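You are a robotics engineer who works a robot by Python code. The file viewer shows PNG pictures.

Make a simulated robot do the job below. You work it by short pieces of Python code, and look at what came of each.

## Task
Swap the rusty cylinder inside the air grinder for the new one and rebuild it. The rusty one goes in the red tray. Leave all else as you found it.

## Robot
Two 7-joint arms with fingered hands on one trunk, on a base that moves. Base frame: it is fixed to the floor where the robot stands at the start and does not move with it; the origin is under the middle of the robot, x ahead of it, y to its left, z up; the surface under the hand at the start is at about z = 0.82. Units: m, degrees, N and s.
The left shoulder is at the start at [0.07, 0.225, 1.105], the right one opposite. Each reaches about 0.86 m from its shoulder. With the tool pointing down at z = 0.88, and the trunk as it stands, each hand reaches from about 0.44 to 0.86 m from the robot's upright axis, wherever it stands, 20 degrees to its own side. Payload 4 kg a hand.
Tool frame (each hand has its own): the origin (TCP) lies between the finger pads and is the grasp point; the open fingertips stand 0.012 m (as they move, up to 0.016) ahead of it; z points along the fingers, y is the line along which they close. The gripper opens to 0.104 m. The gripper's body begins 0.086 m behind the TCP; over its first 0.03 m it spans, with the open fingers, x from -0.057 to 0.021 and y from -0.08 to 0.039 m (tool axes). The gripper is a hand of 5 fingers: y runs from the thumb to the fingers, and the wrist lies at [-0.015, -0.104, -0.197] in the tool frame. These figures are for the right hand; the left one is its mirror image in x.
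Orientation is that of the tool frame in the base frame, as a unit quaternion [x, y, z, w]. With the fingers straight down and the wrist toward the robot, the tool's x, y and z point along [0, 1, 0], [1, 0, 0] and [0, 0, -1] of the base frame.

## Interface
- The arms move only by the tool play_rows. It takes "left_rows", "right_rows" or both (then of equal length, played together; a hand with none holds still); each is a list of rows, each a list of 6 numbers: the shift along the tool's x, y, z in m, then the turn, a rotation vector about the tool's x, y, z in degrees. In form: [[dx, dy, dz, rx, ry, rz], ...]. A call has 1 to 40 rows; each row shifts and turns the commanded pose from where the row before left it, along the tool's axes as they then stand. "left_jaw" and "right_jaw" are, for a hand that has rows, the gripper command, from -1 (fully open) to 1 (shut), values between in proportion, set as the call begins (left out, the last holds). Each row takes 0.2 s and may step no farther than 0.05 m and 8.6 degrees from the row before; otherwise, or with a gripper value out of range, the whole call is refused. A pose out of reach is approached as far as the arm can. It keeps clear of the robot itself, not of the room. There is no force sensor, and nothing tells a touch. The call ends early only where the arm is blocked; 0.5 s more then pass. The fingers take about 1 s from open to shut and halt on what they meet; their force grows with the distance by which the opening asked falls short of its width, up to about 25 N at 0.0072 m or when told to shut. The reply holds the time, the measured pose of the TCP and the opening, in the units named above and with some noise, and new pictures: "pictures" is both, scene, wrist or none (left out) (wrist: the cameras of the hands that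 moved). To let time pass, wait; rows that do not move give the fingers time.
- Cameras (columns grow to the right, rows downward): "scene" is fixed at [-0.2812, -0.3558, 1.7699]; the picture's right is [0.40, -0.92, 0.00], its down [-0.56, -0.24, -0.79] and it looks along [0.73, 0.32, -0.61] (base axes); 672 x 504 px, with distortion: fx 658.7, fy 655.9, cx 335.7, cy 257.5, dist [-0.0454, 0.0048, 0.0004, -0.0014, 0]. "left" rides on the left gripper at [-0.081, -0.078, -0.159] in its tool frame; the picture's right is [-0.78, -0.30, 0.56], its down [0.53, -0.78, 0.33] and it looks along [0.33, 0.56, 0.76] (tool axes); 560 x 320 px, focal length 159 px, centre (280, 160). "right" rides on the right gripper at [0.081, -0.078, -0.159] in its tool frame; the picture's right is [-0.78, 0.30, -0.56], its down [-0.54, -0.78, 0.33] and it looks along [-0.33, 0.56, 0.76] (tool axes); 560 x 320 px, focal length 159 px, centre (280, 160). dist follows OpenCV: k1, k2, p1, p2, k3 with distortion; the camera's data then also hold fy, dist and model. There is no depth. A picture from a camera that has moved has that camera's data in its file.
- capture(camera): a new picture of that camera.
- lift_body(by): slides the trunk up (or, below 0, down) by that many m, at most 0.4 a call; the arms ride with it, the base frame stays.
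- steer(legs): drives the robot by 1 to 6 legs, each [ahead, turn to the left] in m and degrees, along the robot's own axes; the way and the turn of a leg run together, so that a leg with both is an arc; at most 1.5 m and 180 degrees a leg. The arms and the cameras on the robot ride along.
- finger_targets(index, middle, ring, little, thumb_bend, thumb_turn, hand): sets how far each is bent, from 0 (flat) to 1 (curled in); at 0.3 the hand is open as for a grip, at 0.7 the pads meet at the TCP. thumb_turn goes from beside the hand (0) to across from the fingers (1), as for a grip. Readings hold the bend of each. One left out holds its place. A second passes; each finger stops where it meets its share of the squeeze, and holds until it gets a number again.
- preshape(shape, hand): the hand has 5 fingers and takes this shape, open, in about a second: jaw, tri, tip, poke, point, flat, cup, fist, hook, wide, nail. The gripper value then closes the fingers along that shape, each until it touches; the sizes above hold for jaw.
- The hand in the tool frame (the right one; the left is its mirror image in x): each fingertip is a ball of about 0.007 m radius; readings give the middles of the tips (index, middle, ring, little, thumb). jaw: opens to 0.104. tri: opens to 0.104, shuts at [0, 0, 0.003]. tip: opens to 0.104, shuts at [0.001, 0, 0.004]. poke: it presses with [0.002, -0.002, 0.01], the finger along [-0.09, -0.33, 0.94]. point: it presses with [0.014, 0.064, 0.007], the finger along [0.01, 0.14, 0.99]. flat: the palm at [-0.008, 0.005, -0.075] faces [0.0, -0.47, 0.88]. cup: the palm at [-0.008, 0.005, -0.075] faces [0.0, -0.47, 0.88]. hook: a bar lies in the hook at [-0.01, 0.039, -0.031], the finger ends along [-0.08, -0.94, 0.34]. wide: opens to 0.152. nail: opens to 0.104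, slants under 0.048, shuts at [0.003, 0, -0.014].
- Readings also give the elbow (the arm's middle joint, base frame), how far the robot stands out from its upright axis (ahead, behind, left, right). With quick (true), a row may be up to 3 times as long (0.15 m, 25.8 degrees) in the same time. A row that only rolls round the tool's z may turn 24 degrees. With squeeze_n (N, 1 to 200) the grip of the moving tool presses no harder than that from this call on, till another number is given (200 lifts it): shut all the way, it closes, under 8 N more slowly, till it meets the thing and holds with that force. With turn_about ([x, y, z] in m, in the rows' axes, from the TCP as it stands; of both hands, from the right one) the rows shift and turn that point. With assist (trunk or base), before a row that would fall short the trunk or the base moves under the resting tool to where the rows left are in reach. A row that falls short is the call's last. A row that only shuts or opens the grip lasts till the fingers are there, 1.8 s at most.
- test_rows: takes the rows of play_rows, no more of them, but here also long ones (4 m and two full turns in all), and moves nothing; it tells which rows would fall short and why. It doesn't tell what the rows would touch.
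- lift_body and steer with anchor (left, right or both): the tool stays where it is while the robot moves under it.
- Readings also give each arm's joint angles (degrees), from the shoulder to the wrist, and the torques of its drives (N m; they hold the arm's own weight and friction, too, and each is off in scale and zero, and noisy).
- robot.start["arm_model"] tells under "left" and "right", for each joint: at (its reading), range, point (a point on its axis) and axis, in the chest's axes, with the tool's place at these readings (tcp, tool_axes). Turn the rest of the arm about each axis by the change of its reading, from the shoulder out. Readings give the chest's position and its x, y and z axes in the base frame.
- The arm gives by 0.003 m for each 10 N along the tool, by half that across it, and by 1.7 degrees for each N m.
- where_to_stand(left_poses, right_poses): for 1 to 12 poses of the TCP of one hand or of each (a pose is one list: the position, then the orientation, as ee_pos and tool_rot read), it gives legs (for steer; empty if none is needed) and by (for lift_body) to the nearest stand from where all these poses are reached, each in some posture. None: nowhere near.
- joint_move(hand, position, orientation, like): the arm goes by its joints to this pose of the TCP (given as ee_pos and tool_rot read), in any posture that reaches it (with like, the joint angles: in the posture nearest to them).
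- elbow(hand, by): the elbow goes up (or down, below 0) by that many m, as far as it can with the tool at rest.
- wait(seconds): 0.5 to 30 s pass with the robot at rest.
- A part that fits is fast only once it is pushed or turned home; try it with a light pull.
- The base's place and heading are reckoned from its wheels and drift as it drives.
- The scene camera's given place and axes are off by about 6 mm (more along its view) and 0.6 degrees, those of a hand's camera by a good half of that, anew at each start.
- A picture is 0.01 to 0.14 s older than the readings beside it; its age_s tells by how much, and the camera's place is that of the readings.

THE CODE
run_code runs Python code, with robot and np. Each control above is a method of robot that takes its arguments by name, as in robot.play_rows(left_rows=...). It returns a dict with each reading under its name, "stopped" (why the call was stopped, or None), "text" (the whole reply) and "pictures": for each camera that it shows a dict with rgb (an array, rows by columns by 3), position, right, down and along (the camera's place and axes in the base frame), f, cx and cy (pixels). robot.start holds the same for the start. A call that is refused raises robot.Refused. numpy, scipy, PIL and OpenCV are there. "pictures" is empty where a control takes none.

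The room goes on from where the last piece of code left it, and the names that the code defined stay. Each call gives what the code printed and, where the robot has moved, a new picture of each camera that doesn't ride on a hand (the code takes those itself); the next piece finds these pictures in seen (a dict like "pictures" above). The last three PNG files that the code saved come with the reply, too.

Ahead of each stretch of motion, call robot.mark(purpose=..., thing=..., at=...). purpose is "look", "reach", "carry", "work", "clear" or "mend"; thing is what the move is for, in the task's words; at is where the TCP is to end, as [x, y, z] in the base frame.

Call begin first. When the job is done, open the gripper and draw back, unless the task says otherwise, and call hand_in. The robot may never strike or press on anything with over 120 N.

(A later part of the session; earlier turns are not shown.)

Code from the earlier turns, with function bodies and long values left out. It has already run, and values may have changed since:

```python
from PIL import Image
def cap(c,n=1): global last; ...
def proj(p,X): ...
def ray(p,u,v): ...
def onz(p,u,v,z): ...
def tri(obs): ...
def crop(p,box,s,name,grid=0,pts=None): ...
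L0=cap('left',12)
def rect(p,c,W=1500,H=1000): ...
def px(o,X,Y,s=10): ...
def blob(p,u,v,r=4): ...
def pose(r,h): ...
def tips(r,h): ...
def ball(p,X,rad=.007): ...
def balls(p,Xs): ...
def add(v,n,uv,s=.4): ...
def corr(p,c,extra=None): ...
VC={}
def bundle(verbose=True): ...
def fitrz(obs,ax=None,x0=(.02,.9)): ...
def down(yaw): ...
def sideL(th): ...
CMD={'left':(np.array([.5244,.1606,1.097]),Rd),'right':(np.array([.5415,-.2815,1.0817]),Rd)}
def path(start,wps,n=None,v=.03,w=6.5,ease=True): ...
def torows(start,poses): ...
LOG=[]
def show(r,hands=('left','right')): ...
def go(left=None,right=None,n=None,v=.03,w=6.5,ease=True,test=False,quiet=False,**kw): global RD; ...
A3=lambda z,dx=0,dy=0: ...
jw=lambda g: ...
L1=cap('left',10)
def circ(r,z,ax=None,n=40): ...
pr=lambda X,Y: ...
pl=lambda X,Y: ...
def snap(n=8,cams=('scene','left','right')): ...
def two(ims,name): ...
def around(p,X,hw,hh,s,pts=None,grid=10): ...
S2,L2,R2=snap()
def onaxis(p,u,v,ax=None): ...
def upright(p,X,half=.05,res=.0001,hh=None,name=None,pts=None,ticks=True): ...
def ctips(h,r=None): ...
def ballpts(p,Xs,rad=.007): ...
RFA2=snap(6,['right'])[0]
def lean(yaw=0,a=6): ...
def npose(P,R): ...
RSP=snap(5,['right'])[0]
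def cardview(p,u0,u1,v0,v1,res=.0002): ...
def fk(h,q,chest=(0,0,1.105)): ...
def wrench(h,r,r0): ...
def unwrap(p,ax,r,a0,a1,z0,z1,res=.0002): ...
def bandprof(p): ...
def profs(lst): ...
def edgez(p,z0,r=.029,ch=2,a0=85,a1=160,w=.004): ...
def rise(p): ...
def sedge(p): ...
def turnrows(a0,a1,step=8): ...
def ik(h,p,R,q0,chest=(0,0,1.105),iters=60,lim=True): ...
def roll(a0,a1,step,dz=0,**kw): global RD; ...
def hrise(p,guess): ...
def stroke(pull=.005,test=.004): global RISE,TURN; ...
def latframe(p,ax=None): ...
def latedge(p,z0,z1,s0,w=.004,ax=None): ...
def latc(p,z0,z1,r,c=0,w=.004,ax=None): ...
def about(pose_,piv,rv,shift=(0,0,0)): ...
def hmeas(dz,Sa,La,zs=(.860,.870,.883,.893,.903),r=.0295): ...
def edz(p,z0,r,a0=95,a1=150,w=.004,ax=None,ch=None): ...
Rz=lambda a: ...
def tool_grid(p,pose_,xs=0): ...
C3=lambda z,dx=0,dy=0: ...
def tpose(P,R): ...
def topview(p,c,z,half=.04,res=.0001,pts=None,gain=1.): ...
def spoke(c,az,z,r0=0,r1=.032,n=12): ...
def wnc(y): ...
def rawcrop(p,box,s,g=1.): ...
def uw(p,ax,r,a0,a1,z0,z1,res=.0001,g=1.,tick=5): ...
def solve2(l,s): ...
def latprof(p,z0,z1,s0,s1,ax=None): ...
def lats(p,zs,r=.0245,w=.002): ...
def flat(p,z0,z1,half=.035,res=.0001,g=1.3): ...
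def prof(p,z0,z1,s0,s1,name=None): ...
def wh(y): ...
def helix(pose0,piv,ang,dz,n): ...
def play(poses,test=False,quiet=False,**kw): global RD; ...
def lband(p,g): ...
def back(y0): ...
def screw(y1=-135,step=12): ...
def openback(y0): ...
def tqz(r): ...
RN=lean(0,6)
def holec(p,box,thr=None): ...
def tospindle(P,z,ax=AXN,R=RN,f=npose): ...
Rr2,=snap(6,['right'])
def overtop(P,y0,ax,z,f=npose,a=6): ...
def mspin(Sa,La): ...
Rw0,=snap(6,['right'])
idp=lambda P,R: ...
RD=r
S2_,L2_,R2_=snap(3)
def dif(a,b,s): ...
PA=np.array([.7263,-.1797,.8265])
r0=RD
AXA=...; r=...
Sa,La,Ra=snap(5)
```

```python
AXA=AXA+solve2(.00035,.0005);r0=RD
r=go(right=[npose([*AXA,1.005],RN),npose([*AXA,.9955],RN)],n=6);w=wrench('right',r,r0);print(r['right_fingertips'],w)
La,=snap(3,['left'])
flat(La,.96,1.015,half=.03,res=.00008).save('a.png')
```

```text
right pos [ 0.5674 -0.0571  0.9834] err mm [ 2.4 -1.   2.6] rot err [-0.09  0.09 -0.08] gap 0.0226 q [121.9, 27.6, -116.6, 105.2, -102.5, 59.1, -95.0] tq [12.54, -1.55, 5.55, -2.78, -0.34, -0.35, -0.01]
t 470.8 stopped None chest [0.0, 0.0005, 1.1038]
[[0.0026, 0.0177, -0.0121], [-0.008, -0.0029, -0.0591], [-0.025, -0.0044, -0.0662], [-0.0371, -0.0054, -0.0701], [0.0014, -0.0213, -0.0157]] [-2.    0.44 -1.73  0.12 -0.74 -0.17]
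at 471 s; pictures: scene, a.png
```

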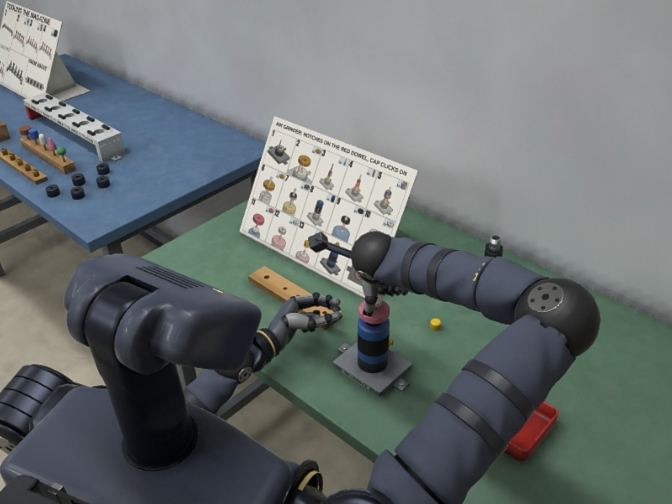

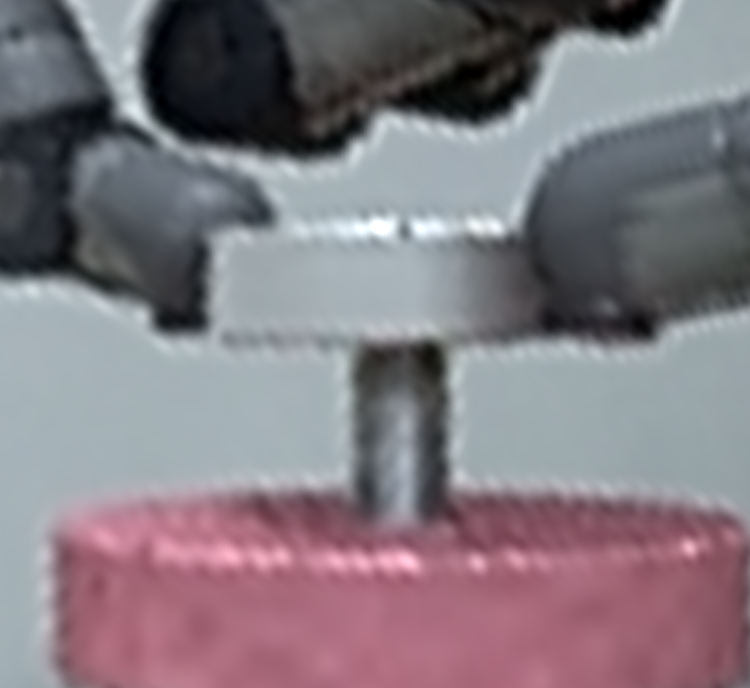

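```python
AXA=AXA+solve2(.0003,.0);r0=RD
r=go(right=[npose([*AXA,.9797],RN)],n=4);w=wrench('right',r,r0);print(r['right_fingertips'],w)
Sa,La,Ra=snap(5)
flat(La,.94,1.01,half=.035,res=.0001).save('a.png')
CC=np.array([.7200,-.1385])
two([topview(p,CC,.838,.025,.0001,circ(.011,.838,CC),1.) for p in (Sa,Rw0,RFA2)],'b.png')
prev=None
for c_,rr in LOG:
    if rr['time_s']<56 and 'right' in c_:
        print(rr['time_s'],c_['right'][0].round(4),round(rr['right_ee_pos'][2]-c_['right'][0][2],4),rr['right_shape'],rr['right_finger_gap'],[rr['right_fingertips'][i] for i in (0,1,4)],rr['right_joint torques'][:4])
```

```text
right pos [ 0.5658 -0.057   0.9675] err mm [ 1.1 -0.8  2.5] rot err [-0.25 -0.24 -0.09] gap 0.0237 q [120.5, 27.5, -117.3, 106.0, -105.1, 58.3, -92.9] tq [11.34, -1.62, 4.5, -1.73, 0.03, -0.18, -0.13]
t 472.1 stopped None chest [-0.0002, 0.0005, 1.1039]
[[0.0031, 0.0195, -0.014], [-0.008, -0.0029, -0.0591], [-0.025, -0.0044, -0.0662], [-0.0371, -0.0054, -0.0701], [0.0014, -0.0213, -0.0157]] [-2.15 -1.38 -2.26  0.15 -0.15  0.12]
5.9 [ 0.5679 -0.0533  1.05  ] 0.0003 tri 0.0451 [[0.0089, 0.0298, 0.0035], [-0.0091, 0.0297, 0.004], [-0.0002, -0.0305, 0.003]] [13.48, -0.44, 5.65, -0.32]
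7.6 [ 0.5669 -0.0559  0.9925] -0.0023 tri 0.0454 [[0.0089, 0.0298, 0.0035], [-0.0091, 0.0297, 0.004], [-0.0002, -0.0305, 0.003]] [13.44, -0.54, 5.9, 0.01]
12.5 [ 0.5669 -0.0559  0.995 ] -0.0011 tri 0.0145 [[0.0077, 0.0114, 0.0035], [-0.0094, 0.0143, 0.0043], [-0.0003, -0.0166, 0.0023]] [14.02, -0.87, 6.36, -0.04]
14.8 [ 0.5669 -0.0559  1.03  ] 0.0 tri 0.0085 [[0.0077, 0.0062, 0.003], [-0.0108, 0.0107, 0.0035], [0.0033, -0.011, 0.0019]] [13.81, -0.53, 5.78, -0.25]
18.4 [ 0.725  -0.135   0.8355] -0.0019 tri 0.0098 [[0.0085, 0.0073, 0.0035], [-0.0094, 0.0112, 0.003], [-0.0004, -0.0144, 0.0031]] [15.75, -0.26, 5.19, 1.52]
20.5 [ 0.7252 -0.1339  0.8341] 0.0011 tri 0.0448 [[0.0089, 0.029, 0.0043], [-0.0077, 0.0289, 0.0039], [0.0, -0.0317, 0.0029]] [16.09, -0.6, 5.33, 1.19]
23.3 [ 0.6  -0.23  1.03] 0.0016 tri 0.0448 [[0.0089, 0.029, 0.0043], [-0.0077, 0.0289, 0.0039], [0.0, -0.0317, 0.0029]] [12.96, -0.55, 5.91, -0.47]
25.2 [ 0.6  -0.23  1.03] 0.0002 tri 0.0448 [[0.0089, 0.029, 0.0043], [-0.0077, 0.0289, 0.0039], [0.0, -0.0317, 0.0029]] [12.4, -0.5, 5.78, -0.17]
27.9 [ 0.5674 -0.0556  0.992 ] 0.0022 tri 0.0409 [[0.0087, 0.0264, 0.0038], [-0.0093, 0.0267, 0.004], [-0.0003, -0.0277, 0.003]] [13.27, -1.02, 5.72, -0.28]
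28.8 [ 0.5669 -0.0561  0.9838] 0.0011 tri 0.0414 [[0.0087, 0.0264, 0.0038], [-0.0094, 0.0271, 0.0029], [0.0004, -0.0293, 0.0036]] [12.85, -1.4, 5.13, -0.33]
29.5 [ 0.5669 -0.0561  0.9838] 0.0012 tri 0.0349 [[0.0087, 0.0244, 0.0042], [-0.009, 0.021, 0.0033], [-0.0003, -0.0272, 0.0032]] [12.59, -1.04, 5.21, 0.03]
30.3 [ 0.5669 -0.0561  0.9853] 0.0005 tri 0.0302 [[0.0081, 0.0233, 0.0035], [-0.0089, 0.0169, 0.0042], [0.0002, -0.026, 0.0025]] [13.65, -1.15, 6.05, -0.06]
31.4 [ 0.5669 -0.0561  0.9853] 0.0005 tri 0.03 [[0.0081, 0.0233, 0.0035], [-0.0089, 0.0169, 0.0042], [-0.0004, -0.0246, 0.0039]] [13.97, -0.71, 6.2, -0.22]
54.8 [ 0.5669 -0.0561  0.9933] 0.0014 tri 0.0246 [[0.0087, 0.0209, 0.0042], [-0.0095, 0.0134, 0.0028], [0.0, -0.0192, 0.0015]] [13.26, -0.52, 5.92, -0.06]
at 472 s; pictures: scene, a.png, b.png
```

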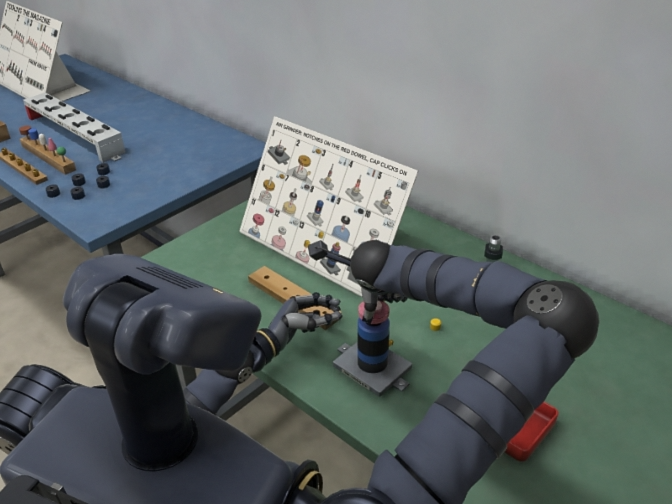

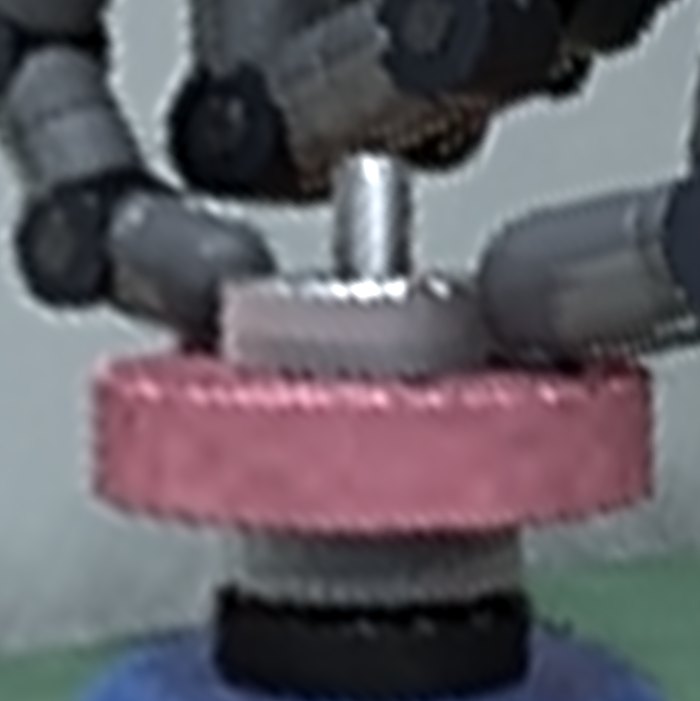

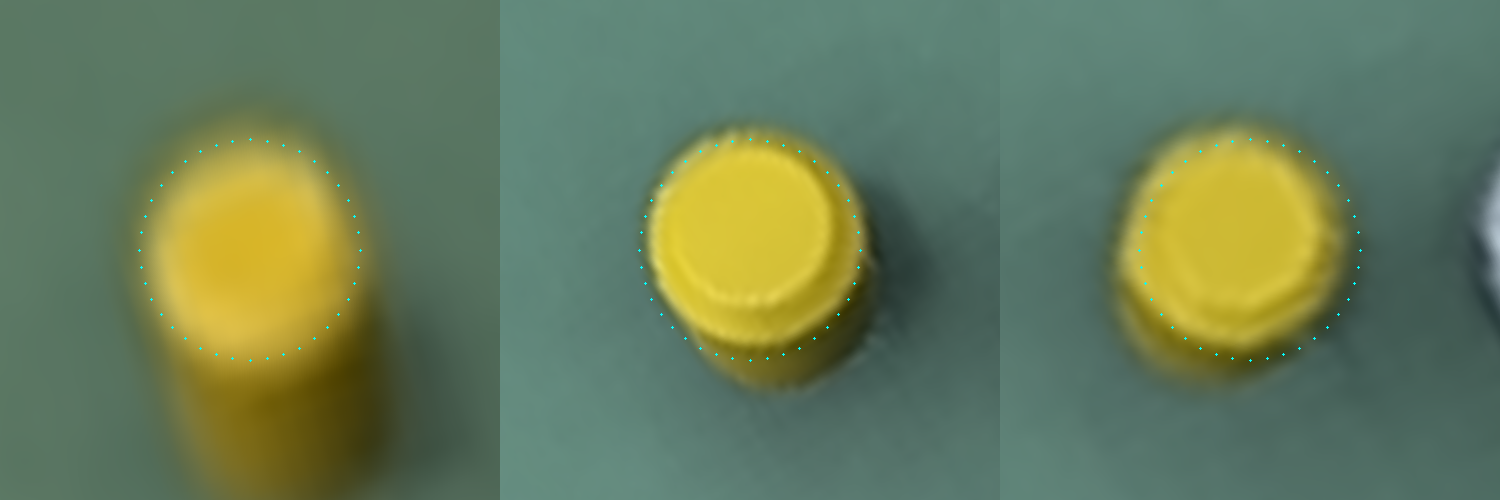

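```python
robot.mark(purpose="clear",thing="upper flange",at=[AXA[0],AXA[1]-.04,1.0])
r=go(right=[npose([*AXA,.981],RN)],n=2,right_jaw=jw(.040),quiet=True)
CC=np.array([.7212,-.1381])
robot.mark(purpose="reach",thing="cap",at=[CC[0],CC[1],.834])
W=[npose([AXA[0],AXA[1]-.005,.995],RN),npose([AXA[0]+.012,AXA[1]-.04,1.012],RN),([.655,-.125,.975],lean(0,3)),([.714,-.136,.91],down(0)),([*CC,.875],down(0))]
r=go(right=W,n=13)
r=robot.preshape(shape='tri',hand='right');RD=r
Sa,La,Ra=snap(4)
two([topview(Ra,CC,.838,.025,.0001,circ(.011,.838,CC),1.),flat(La,.93,1.01,half=.035,res=.00012)],'a.png')
print(np.array(r['right_ee_pos'])-CMD['right'][0])
Lnocap=La
two([flat(p,.94,1.02,half=.035,res=.00012) for p in (L1,L2,VC['L1'])],'b.png')
for p in (L0,L1,L2,VC['L1'],La): print(p['position'].round(3))
```

```text
right pos [ 0.7224 -0.1395  0.8757] err mm [ 1.2 -1.4  0.7] rot err [ 0.    0.   -0.16] gap 0.0402 q [102.3, 21.6, -119.5, 67.9, -101.2, 46.8, -122.8] tq [16.37, -1.0, 4.9, -2.28, -0.27, -0.44, -0.02]
t 476.9 stopped None chest [-0.0003, -0.0003, 1.1072]
[ 0.0013 -0.0014  0.0004]
[0.446 0.079 1.256]
[0.43  0.157 1.003]
[0.449 0.078 0.991]
[0.428 0.157 1.004]
[0.448 0.131 0.995]
at 478 s; pictures: scene, a.png, b.png
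```

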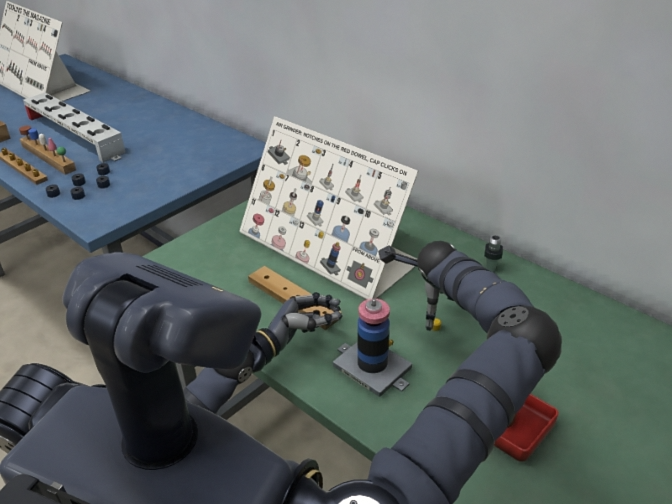

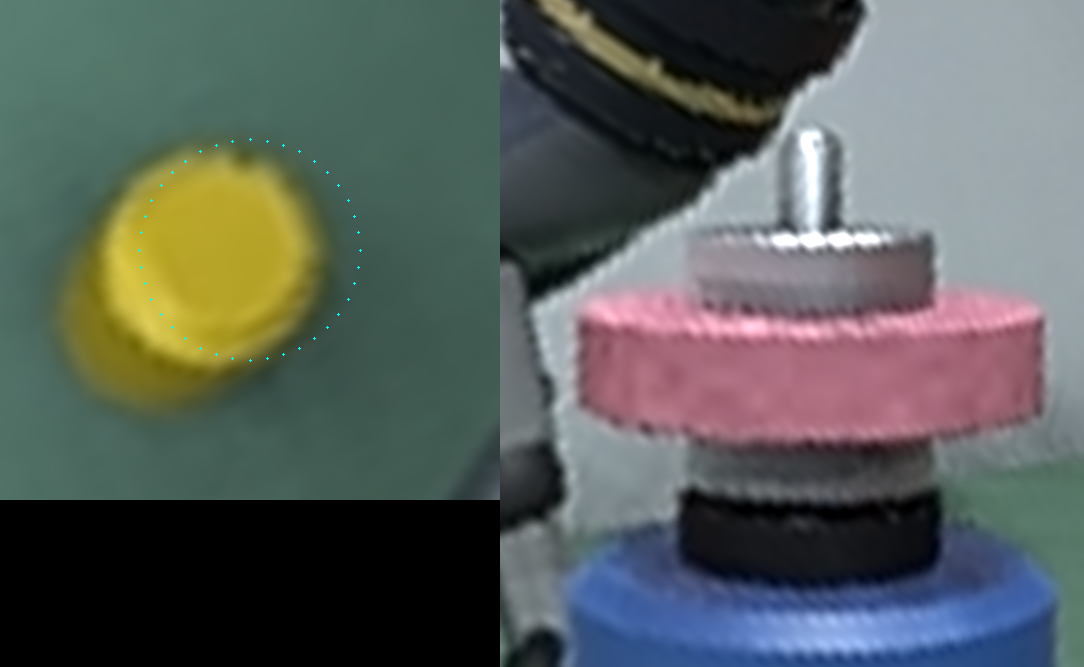

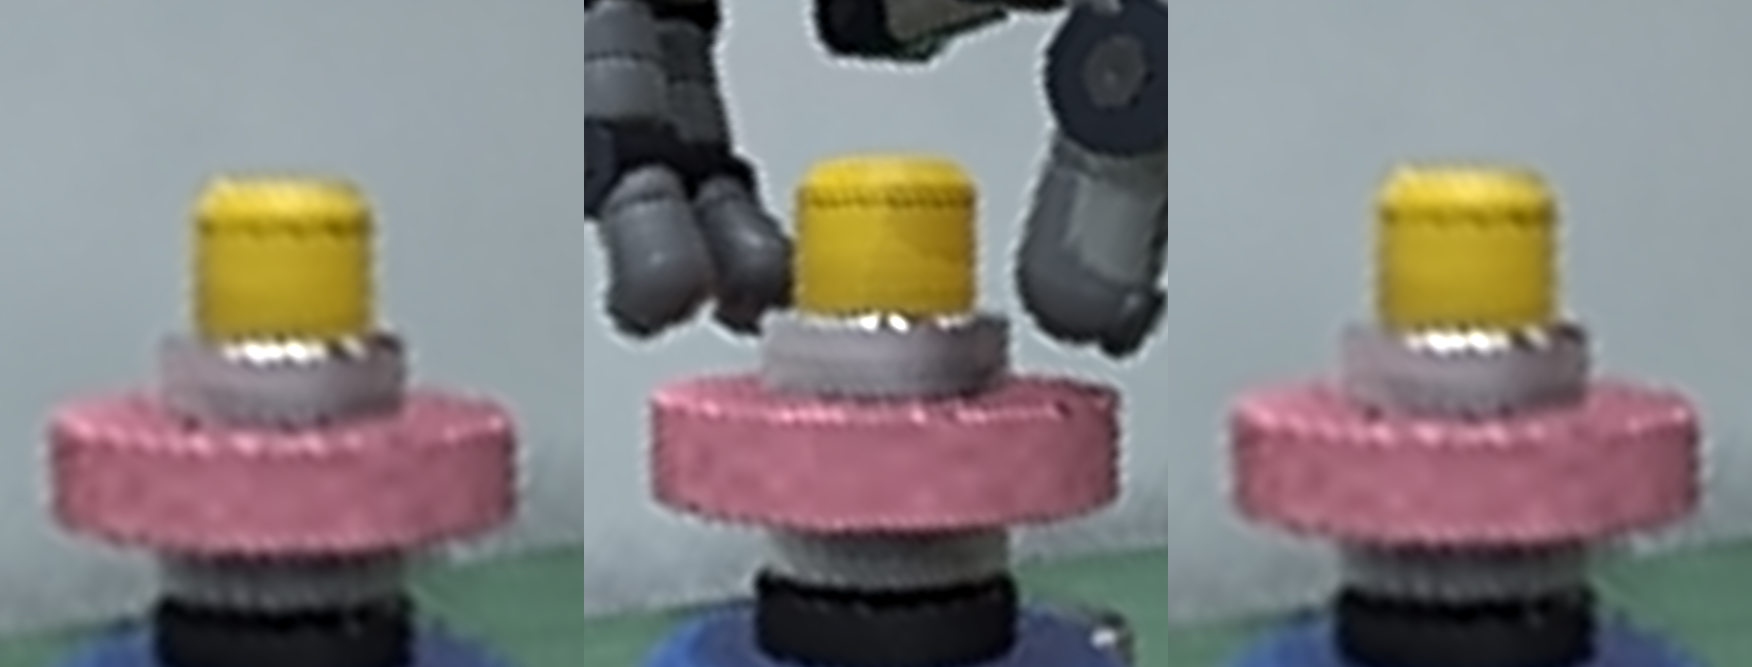

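```python
PC=np.array([.7223,-.1367,.8326]);r0=RD
r=go(right=[(PC+[0,0,.022],down(0)),(PC,down(0))],n=8,right_jaw=jw(.034));print(r['right_fingertips'],wrench('right',r,r0))
Ra,=snap(4,['right']);Ra['gain']=1.4
T=ctips('right')[[0,1,4]]
two([upright(Ra,PC-[0,0,.003],half=.035,res=.0001,hh=.035,pts=np.vstack([ballpts(Ra,T),circ(.0107,.834,PC[:2]-[.001,0])]))[0],rawcrop(Ra,(235,150,315,230),8,1.3)],'a.png')
```

```text
right pos [ 0.7233 -0.1374  0.8349] err mm [ 1.  -0.7  2.3] rot err [ 0.    0.   -0.16] gap 0.0359 q [98.9, 19.8, -122.3, 65.7, -103.2, 42.8, -120.1] tq [16.23, -1.42, 4.65, -2.78, -0.23, -0.55, -0.03]
t 479.9 stopped None chest [0.0003, 0.0004, 1.1045]
[[0.0079, 0.0231, 0.0042], [-0.0075, 0.0235, 0.0037], [-0.0248, -0.0067, -0.0547], [-0.0362, -0.008, -0.062], [-0.0002, -0.0258, 0.0033]] [ 1.98  0.18 -0.65 -0.07  0.21 -0.05]
at 480 s; pictures: scene, a.png
```

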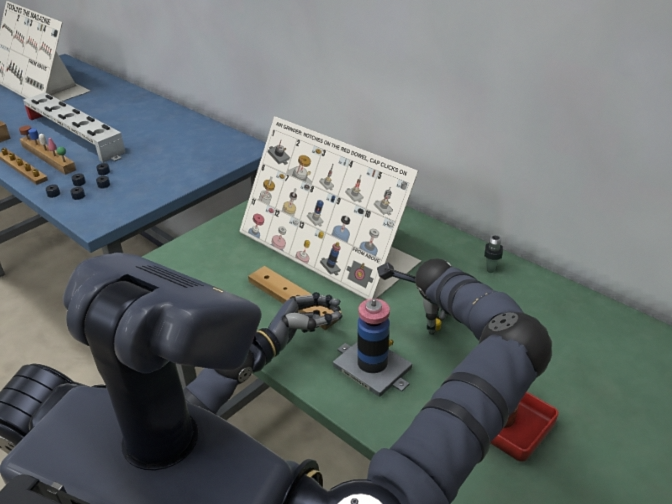

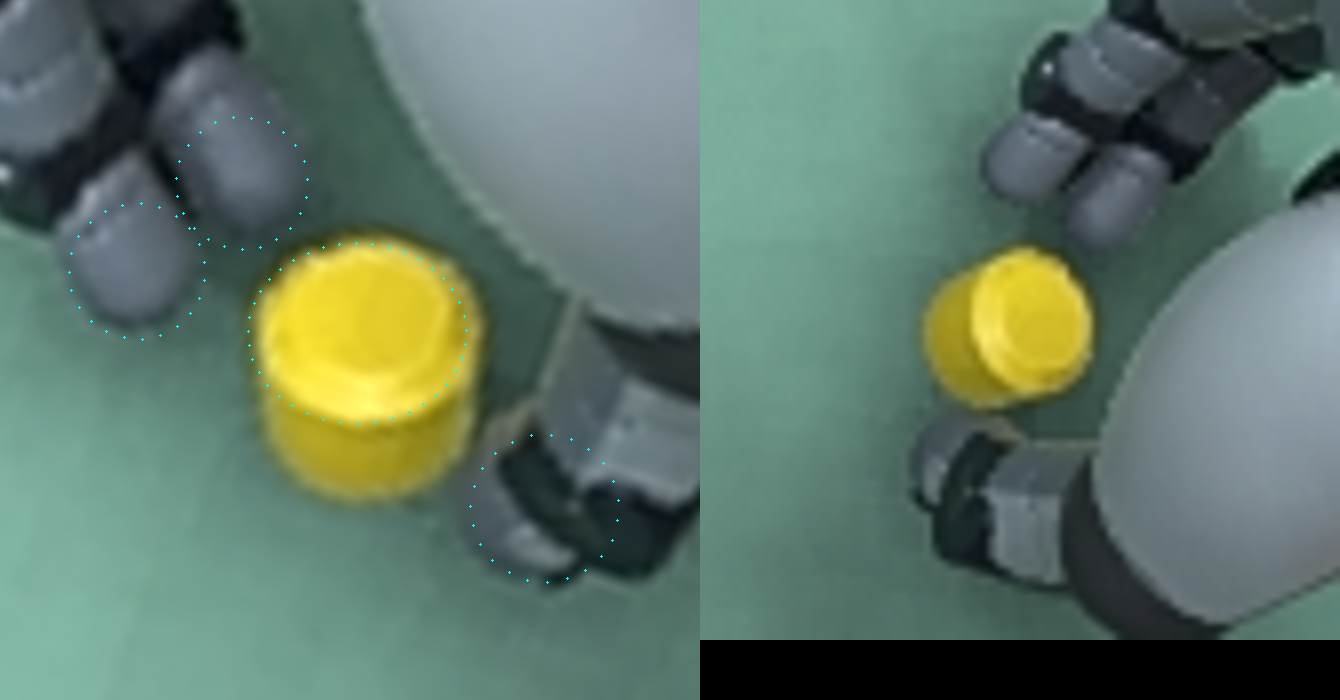

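```python
r=go(right=[(PC,down(0))],n=1,right_jaw=1,squeeze_n=11);print(r['right_fingertips'])
robot.mark(purpose="carry",thing="cap onto the spindle",at=[.566,-.056,.994])
r=go(right=[(PC+[0,0,.02],down(0))],n=3,ease=False);print(r['right_fingertips'])
Rc1,=snap(4,['right'])
two([rawcrop(p,(235,150,315,230),8,1.3) for p in (Ra,Rc1)],'a.png')
```

```text
right pos [ 0.7232 -0.1374  0.8352] err mm [ 0.9 -0.7  2.6] rot err [-0.08 -0.08 -0.16] gap 0.0153 q [98.9, 19.8, -122.3, 65.7, -103.2, 42.8, -120.0] tq [16.1, -0.85, 4.83, -2.71, -0.2, -0.44, -0.06]
t 481.6 stopped None chest [0.0002, 0.0004, 1.1045]
[[0.0088, 0.0124, 0.004], [-0.0084, 0.014, 0.0042], [-0.0249, -0.0068, -0.0588], [-0.0362, -0.0071, -0.0657], [-0.0004, -0.015, 0.002]]
right pos [ 0.7228 -0.1386  0.8534] err mm [ 0.5 -1.9  0.8] rot err [ 0.08 -0.08 -0.16] gap 0.015 q [100.7, 20.5, -121.5, 66.7, -101.8, 44.4, -121.4] tq [16.17, -1.25, 4.96, -2.77, -0.18, -0.36, -0.05]
t 482.7 stopped None chest [0.0002, 0.0004, 1.1045]
[[0.0092, 0.0109, 0.0025], [-0.0089, 0.0146, 0.0031], [-0.0252, -0.0066, -0.0649], [-0.0372, -0.0057, -0.0692], [0.0, -0.0164, 0.0027]]
at 483 s; pictures: scene, a.png
```

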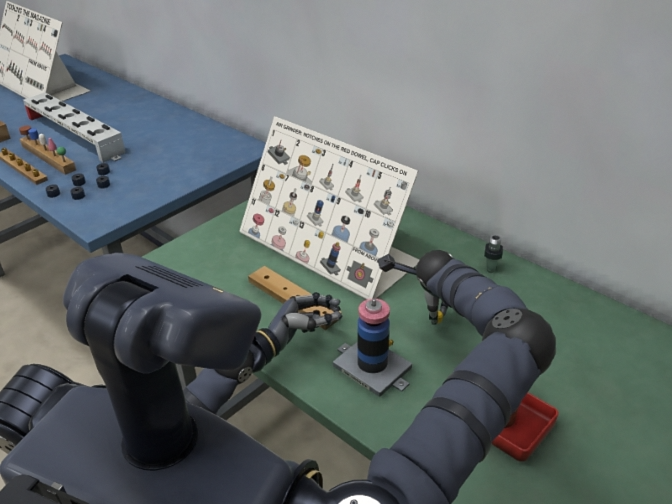

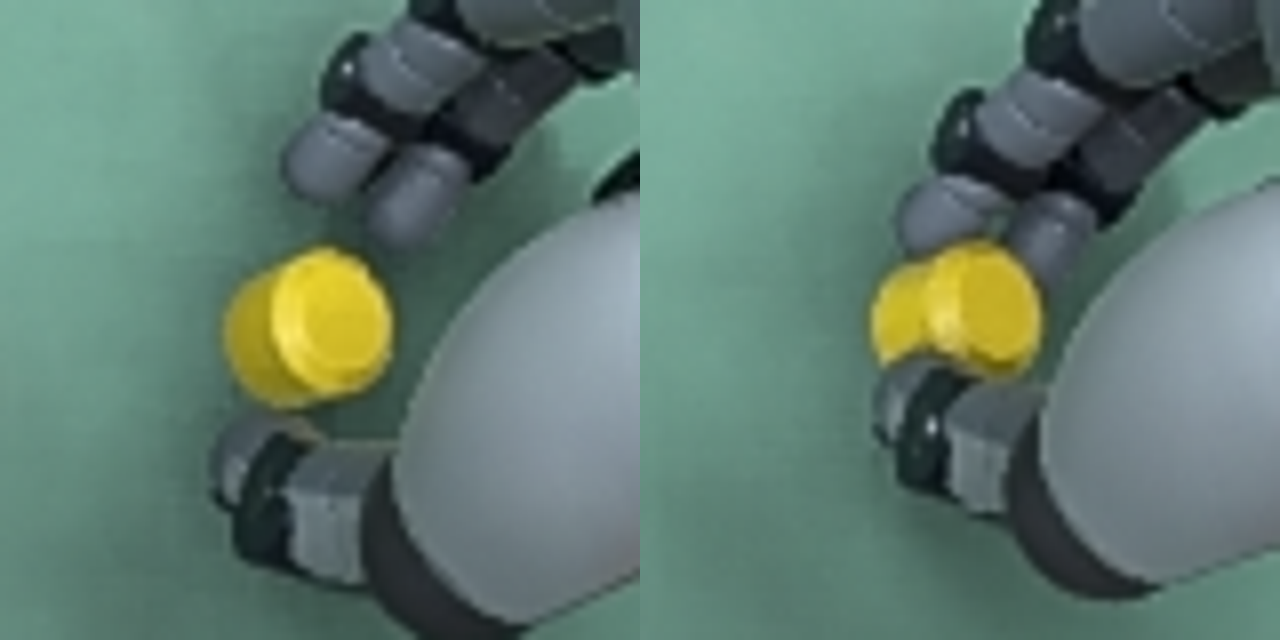

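```python
AXK=np.array([.5660,-.0532])
P=PC;a=np.r_[AXK,1.012];m=lambda t,zz:np.r_[P[:2]+(a[:2]-P[:2])*t,zz]
r=go(right=[(m(.03,.925),down(0)),(m(.3,1.012),down(0)),(m(.93,1.022),down(0)),(a,down(0))],n=15);print(r['right_fingertips'])
Sa,La,Ra=snap(6)
two([flat(La,.975,1.03,half=.03,res=.00008),flat(Sa,.975,1.03,half=.03,res=.00008,g=1.5)],'a.png')
two([rawcrop(p,(235,150,315,230),8,1.2) for p in (Rc1,Ra)],'b.png')
```

```text
right pos [ 0.568  -0.0539  1.0139] err mm [ 2.  -0.7  1.9] rot err [-0.08 -0.08 -0.16] gap 0.015 q [125.9, 23.5, -115.9, 101.7, -96.9, 64.5, -99.9] tq [12.18, -0.61, 5.13, -3.42, -0.35, -0.2, -0.11]
t 486.2 stopped None chest [0.0003, 0.0005, 1.1047]
[[0.0092, 0.0109, 0.0025], [-0.0089, 0.0146, 0.0031], [-0.0251, -0.0047, -0.065], [-0.0372, -0.0057, -0.0692], [0.0, -0.0164, 0.0027]]
at 486 s; pictures: scene, a.png, b.png
```

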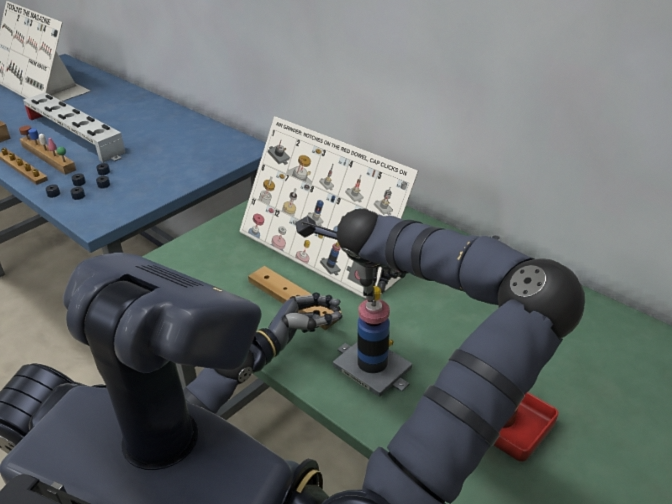

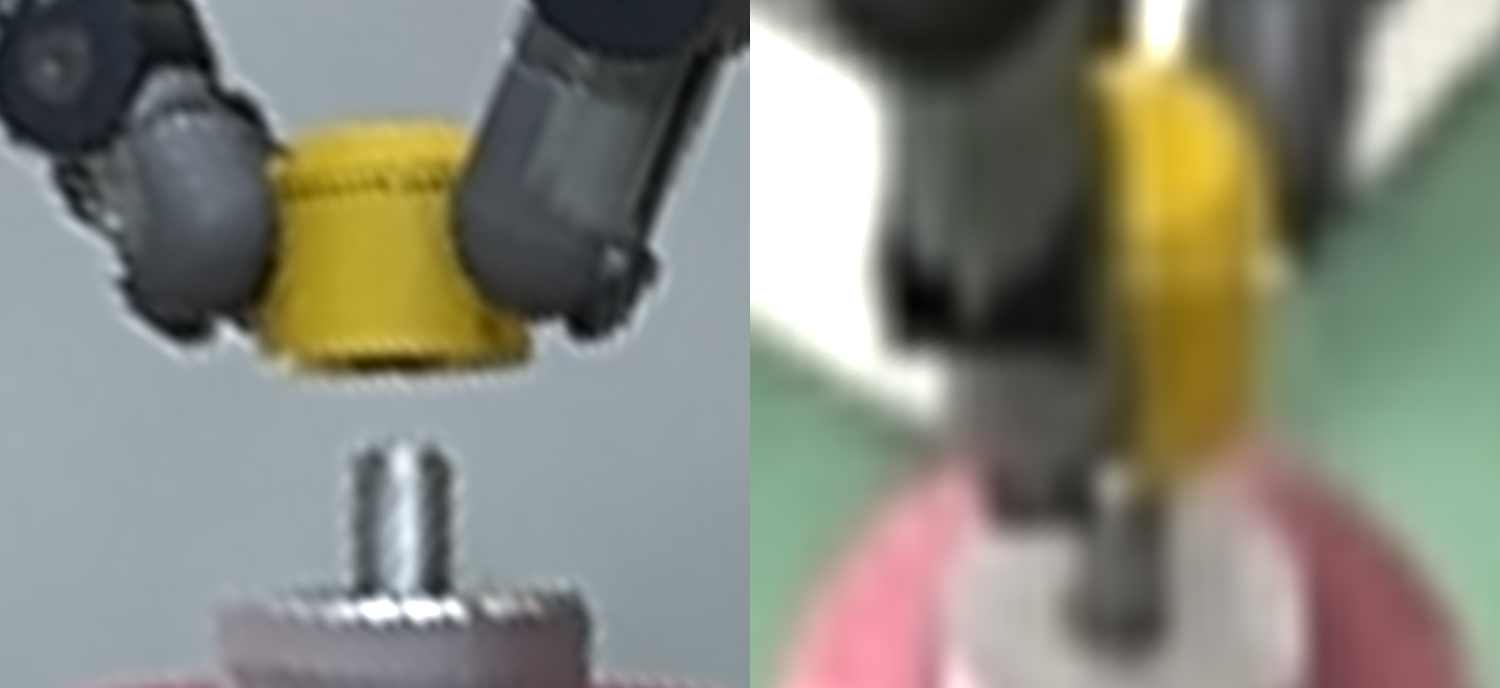

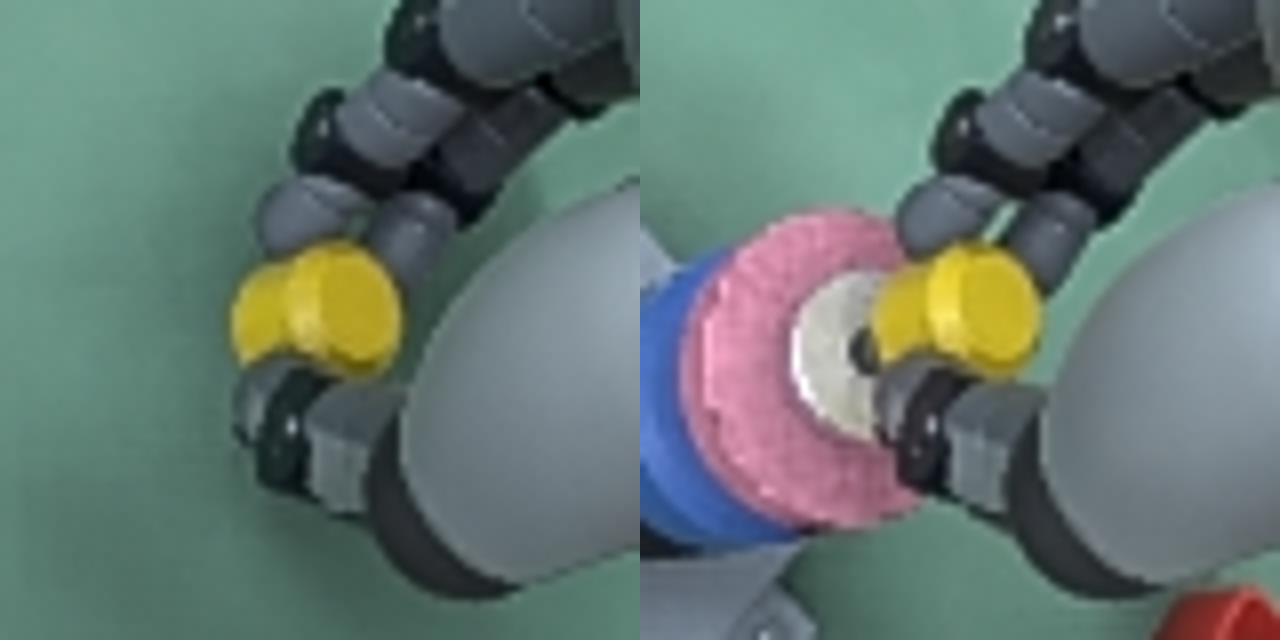

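```python
cbot=np.array([AXK[0]-.0008,AXK[1]-.0025,1.001])
d=solve2(.0004,.0003)
PK=about(CMD['right'],cbot,[-3.0,-3.3,0],shift=(*d,-.0035))
r=go(right=[PK],n=3);print(r['right_fingertips'])
Sa,La,Ra=snap(8)
two([flat(La,.975,1.03,half=.03,res=.00008),flat(Sa,.975,1.03,half=.03,res=.00008,g=1.5)],'a.png')
```

```text
right pos [ 0.566  -0.0533  1.0101] err mm [ 0.9 -0.3  1.7] rot err [ 0.01  0.13 -0.25] gap 0.015 q [126.6, 21.7, -117.2, 103.7, -101.2, 65.7, -96.2] tq [12.67, -0.91, 5.01, -3.47, -0.36, 0.04, -0.1]
t 487.1 stopped None chest [0.0002, 0.0005, 1.1047]
[[0.0092, 0.0109, 0.0025], [-0.0089, 0.0146, 0.0031], [-0.0251, -0.0047, -0.065], [-0.0372, -0.0057, -0.0692], [0.0, -0.0164, 0.0027]]
at 487 s; pictures: scene, a.png
```

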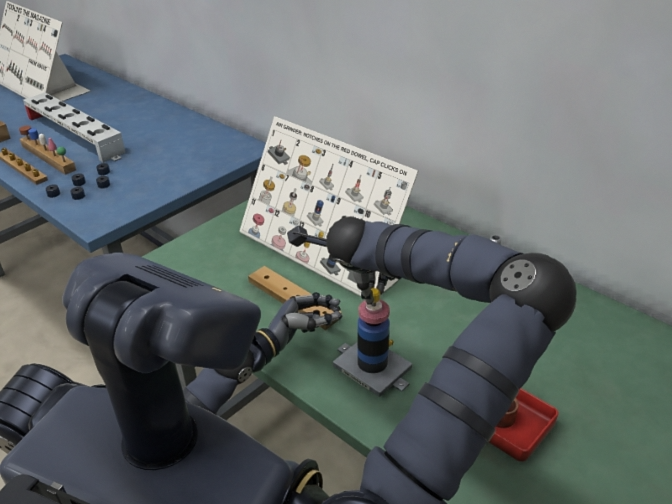

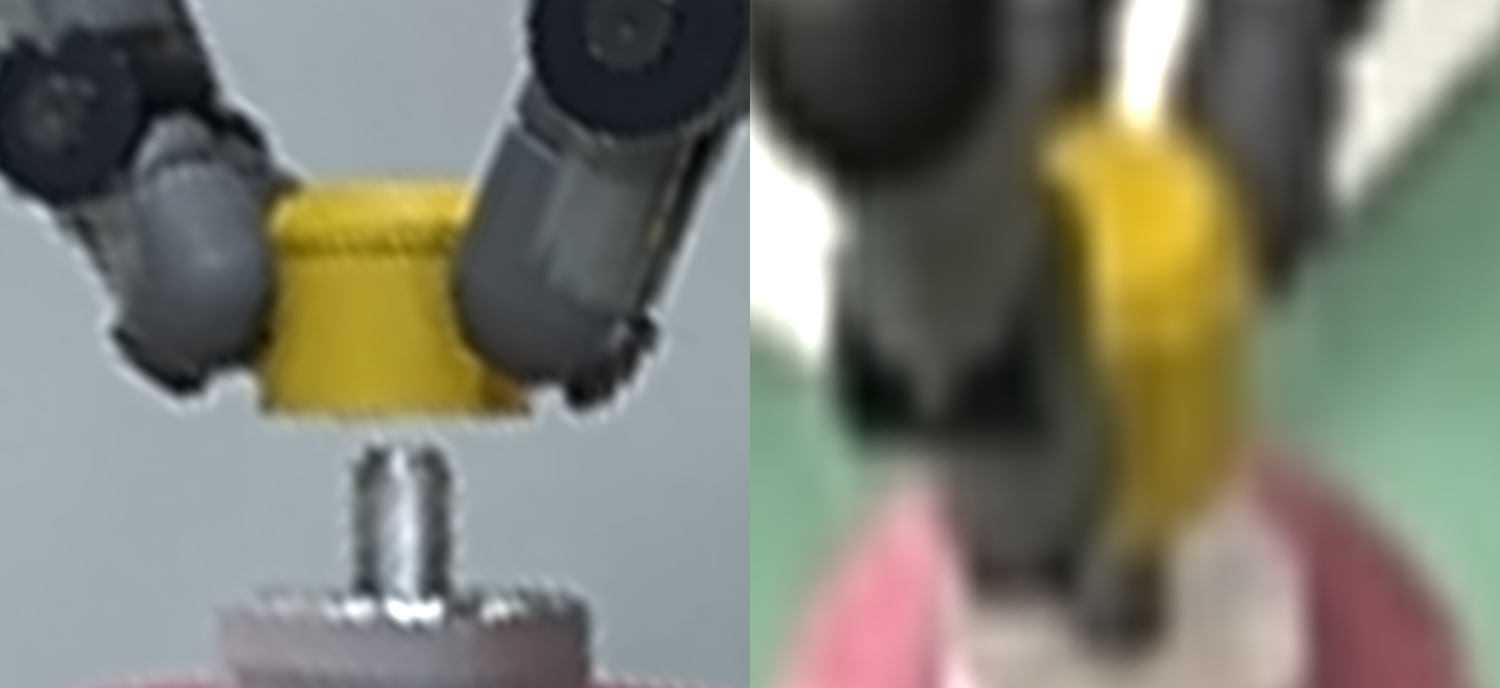

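```python
d=solve2(.0007,.0009)
pk=PK[0]+[*d,0];RK=PK[1];r0=RD;rK0=RD
r=go(right=[(pk-[0,0,.0005],RK),(pk-[0,0,.009],RK)],n=6);print(r['right_fingertips'],wrench('right',r,r0))
Sa,La,Ra=snap(6)
two([flat(La,.97,1.025,half=.03,res=.00008),flat(Sa,.97,1.025,half=.03,res=.00008,g=1.5)],'a.png')
```

```text
right pos [ 0.5669 -0.0534  1.0013] err mm [1.9 0.6 1.9] rot err [ 0.09  0.21 -0.25] gap 0.0155 q [125.8, 21.6, -117.8, 104.2, -102.5, 65.3, -95.0] tq [12.97, -0.33, 4.98, -3.13, -0.43, -0.04, 0.01]
t 488.8 stopped None chest [0.0002, 0.0004, 1.1047]
[[0.0092, 0.0109, 0.0025], [-0.008, 0.0126, 0.0023], [-0.025, -0.0032, -0.065], [-0.0372, -0.0057, -0.0692], [0.0011, -0.016, 0.0032]] [-2.27 -2.32 -0.23  0.56 -0.6   0.22]
at 489 s; pictures: scene, a.png
```

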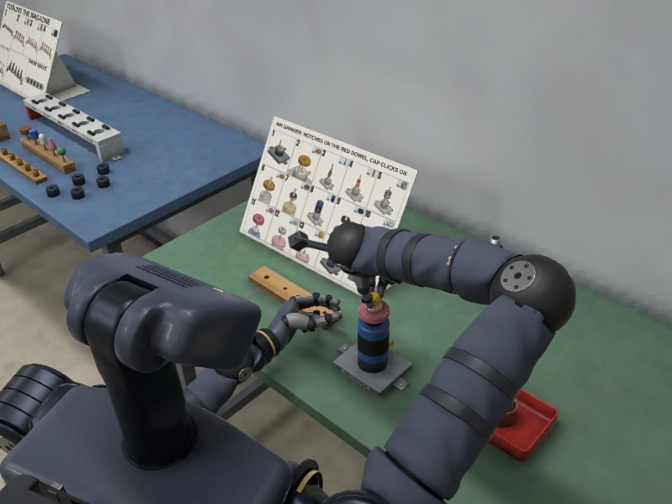

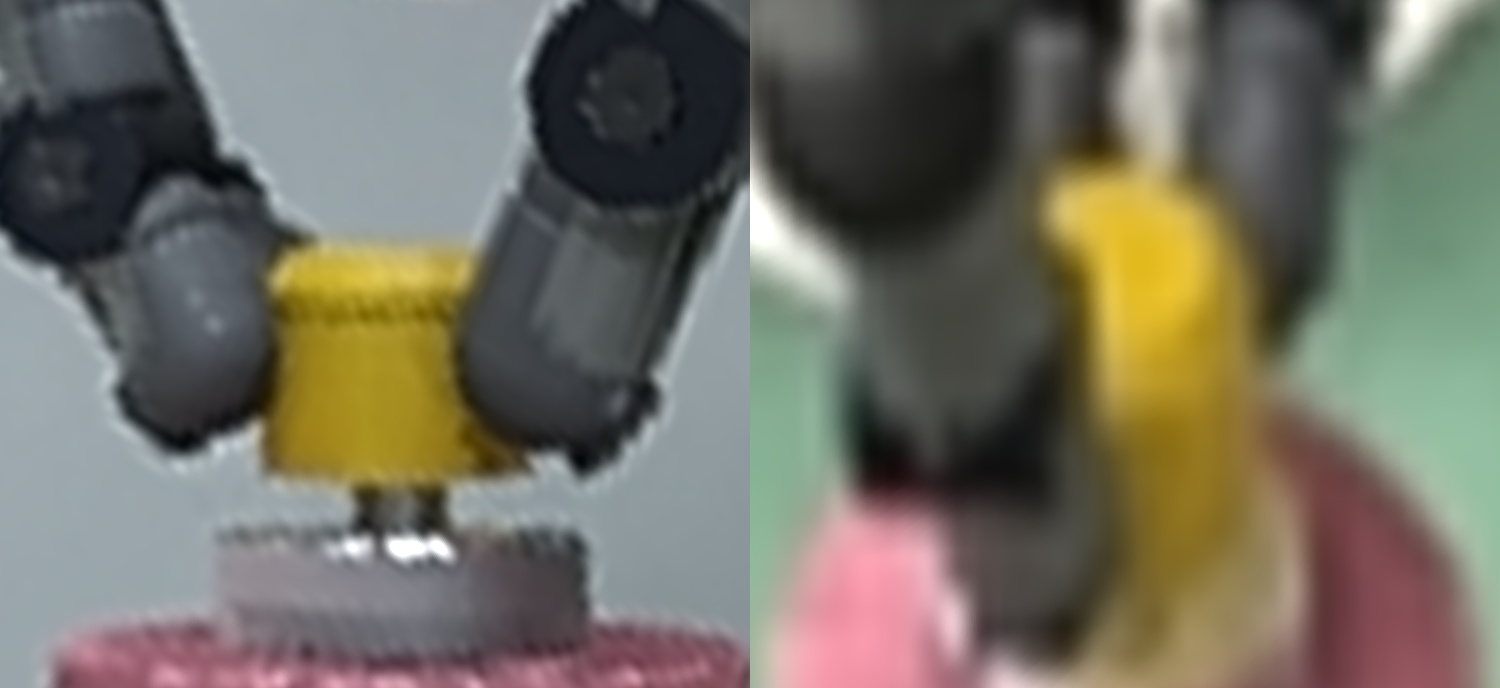

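```python
robot.mark(purpose="work",thing="press the cap home",at=[pk[0],pk[1],.990])
r0=RD
r=go(right=[(pk-[0,0,.0205],RK)],n=6);print(r['right_fingertips'],wrench('right',r,r0))
Sa,La,Ra=snap(6)
two([flat(La,.96,1.015,half=.03,res=.00008),flat(L2,.96,1.015,half=.03,res=.00008)],'a.png')
```

```text
right pos [ 0.566  -0.0543  0.995 ] err mm [ 1.  -0.3  7.1] rot err [ 0.25 -0.11 -0.23] gap 0.0161 q [125.1, 21.7, -118.1, 104.5, -103.7, 64.8, -94.2] tq [8.72, -1.14, 2.65, -2.07, 0.11, -0.05, -0.17]
t 490.4 stopped None chest [-0.0015, -0.0009, 1.1056]
[[0.0093, 0.0105, 0.0035], [-0.008, 0.0126, 0.0023], [-0.025, -0.0032, -0.065], [-0.0372, -0.0057, -0.0692], [0.0002, -0.016, 0.0021]] [ 2.62  1.   -8.1  -0.18  0.26  0.07]
at 490 s; pictures: scene, a.png
```

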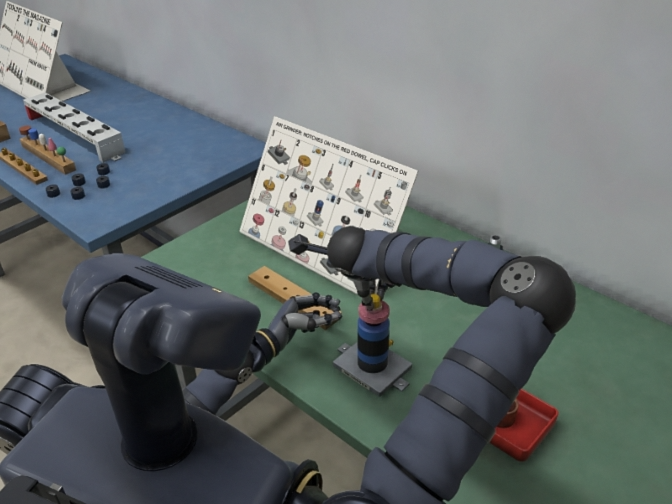

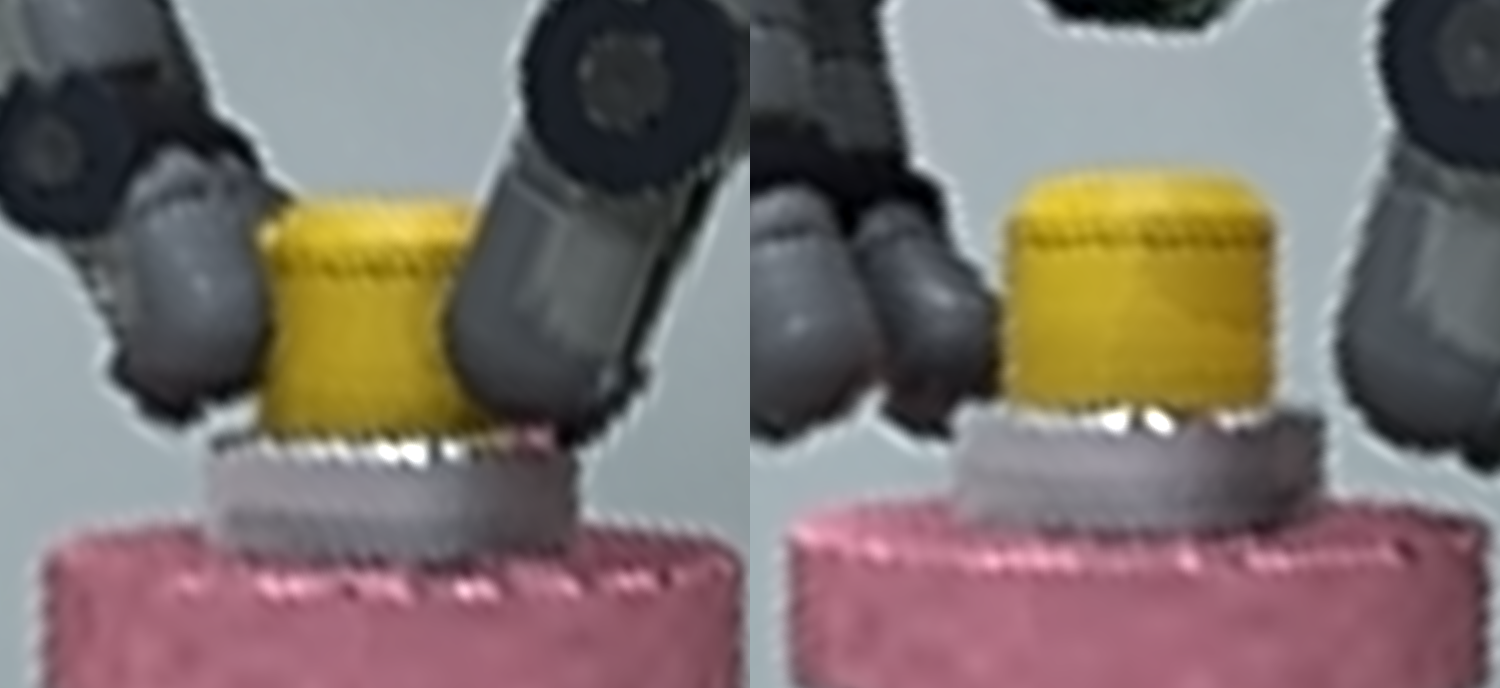

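```python
Lcp=La
r=go(right=[(pk-[0,0,.0235],RK)],n=2);print(r['right_fingertips'],wrench('right',r,r0))
rp=r
r=go(right=[(pk-[0,0,.0122],RK)],n=5);print(r['right_fingertips'],wrench('right',r,r0))
Sa,La,Ra=snap(6)
two([flat(Lcp,.96,1.015,half=.03,res=.00008),flat(La,.96,1.015,half=.03,res=.00008)],'a.png')
```

```text
right pos [ 0.566  -0.054   0.9939] err mm [1. 0. 9.] rot err [ 0.25 -0.27 -0.23] gap 0.0163 q [125.0, 21.6, -118.2, 104.6, -104.0, 64.8, -93.8] tq [7.35, -2.29, 1.91, -1.03, 0.41, -0.2, -0.09]
t 491.0 stopped None chest [-0.0019, -0.0009, 1.1056]
[[0.0093, 0.0105, 0.0035], [-0.008, 0.0126, 0.0023], [-0.025, -0.0032, -0.065], [-0.0372, -0.0057, -0.0692], [-0.0006, -0.0154, 0.0011]] [  1.46   2.73 -11.78  -0.35  -0.12  -0.13]
right pos [ 0.5668 -0.0548  0.9967] err mm [ 1.8 -0.8  0.5] rot err [-0.07  0.21 -0.25] gap 0.0157 q [125.3, 21.7, -117.8, 104.4, -103.1, 65.2, -94.7] tq [14.06, -0.15, 6.08, -4.29, -0.66, -0.01, -0.08]
t 492.3 stopped None chest [0.0008, 0.0002, 1.1043]
[[0.0083, 0.0112, 0.0029], [-0.0085, 0.0142, 0.0031], [-0.025, -0.0032, -0.065], [-0.0372, -0.0057, -0.0692], [0.0009, -0.0163, 0.002]] [ 2.72  1.54  3.58 -0.37  0.74 -0.09]
at 492 s; pictures: scene, a.png
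```

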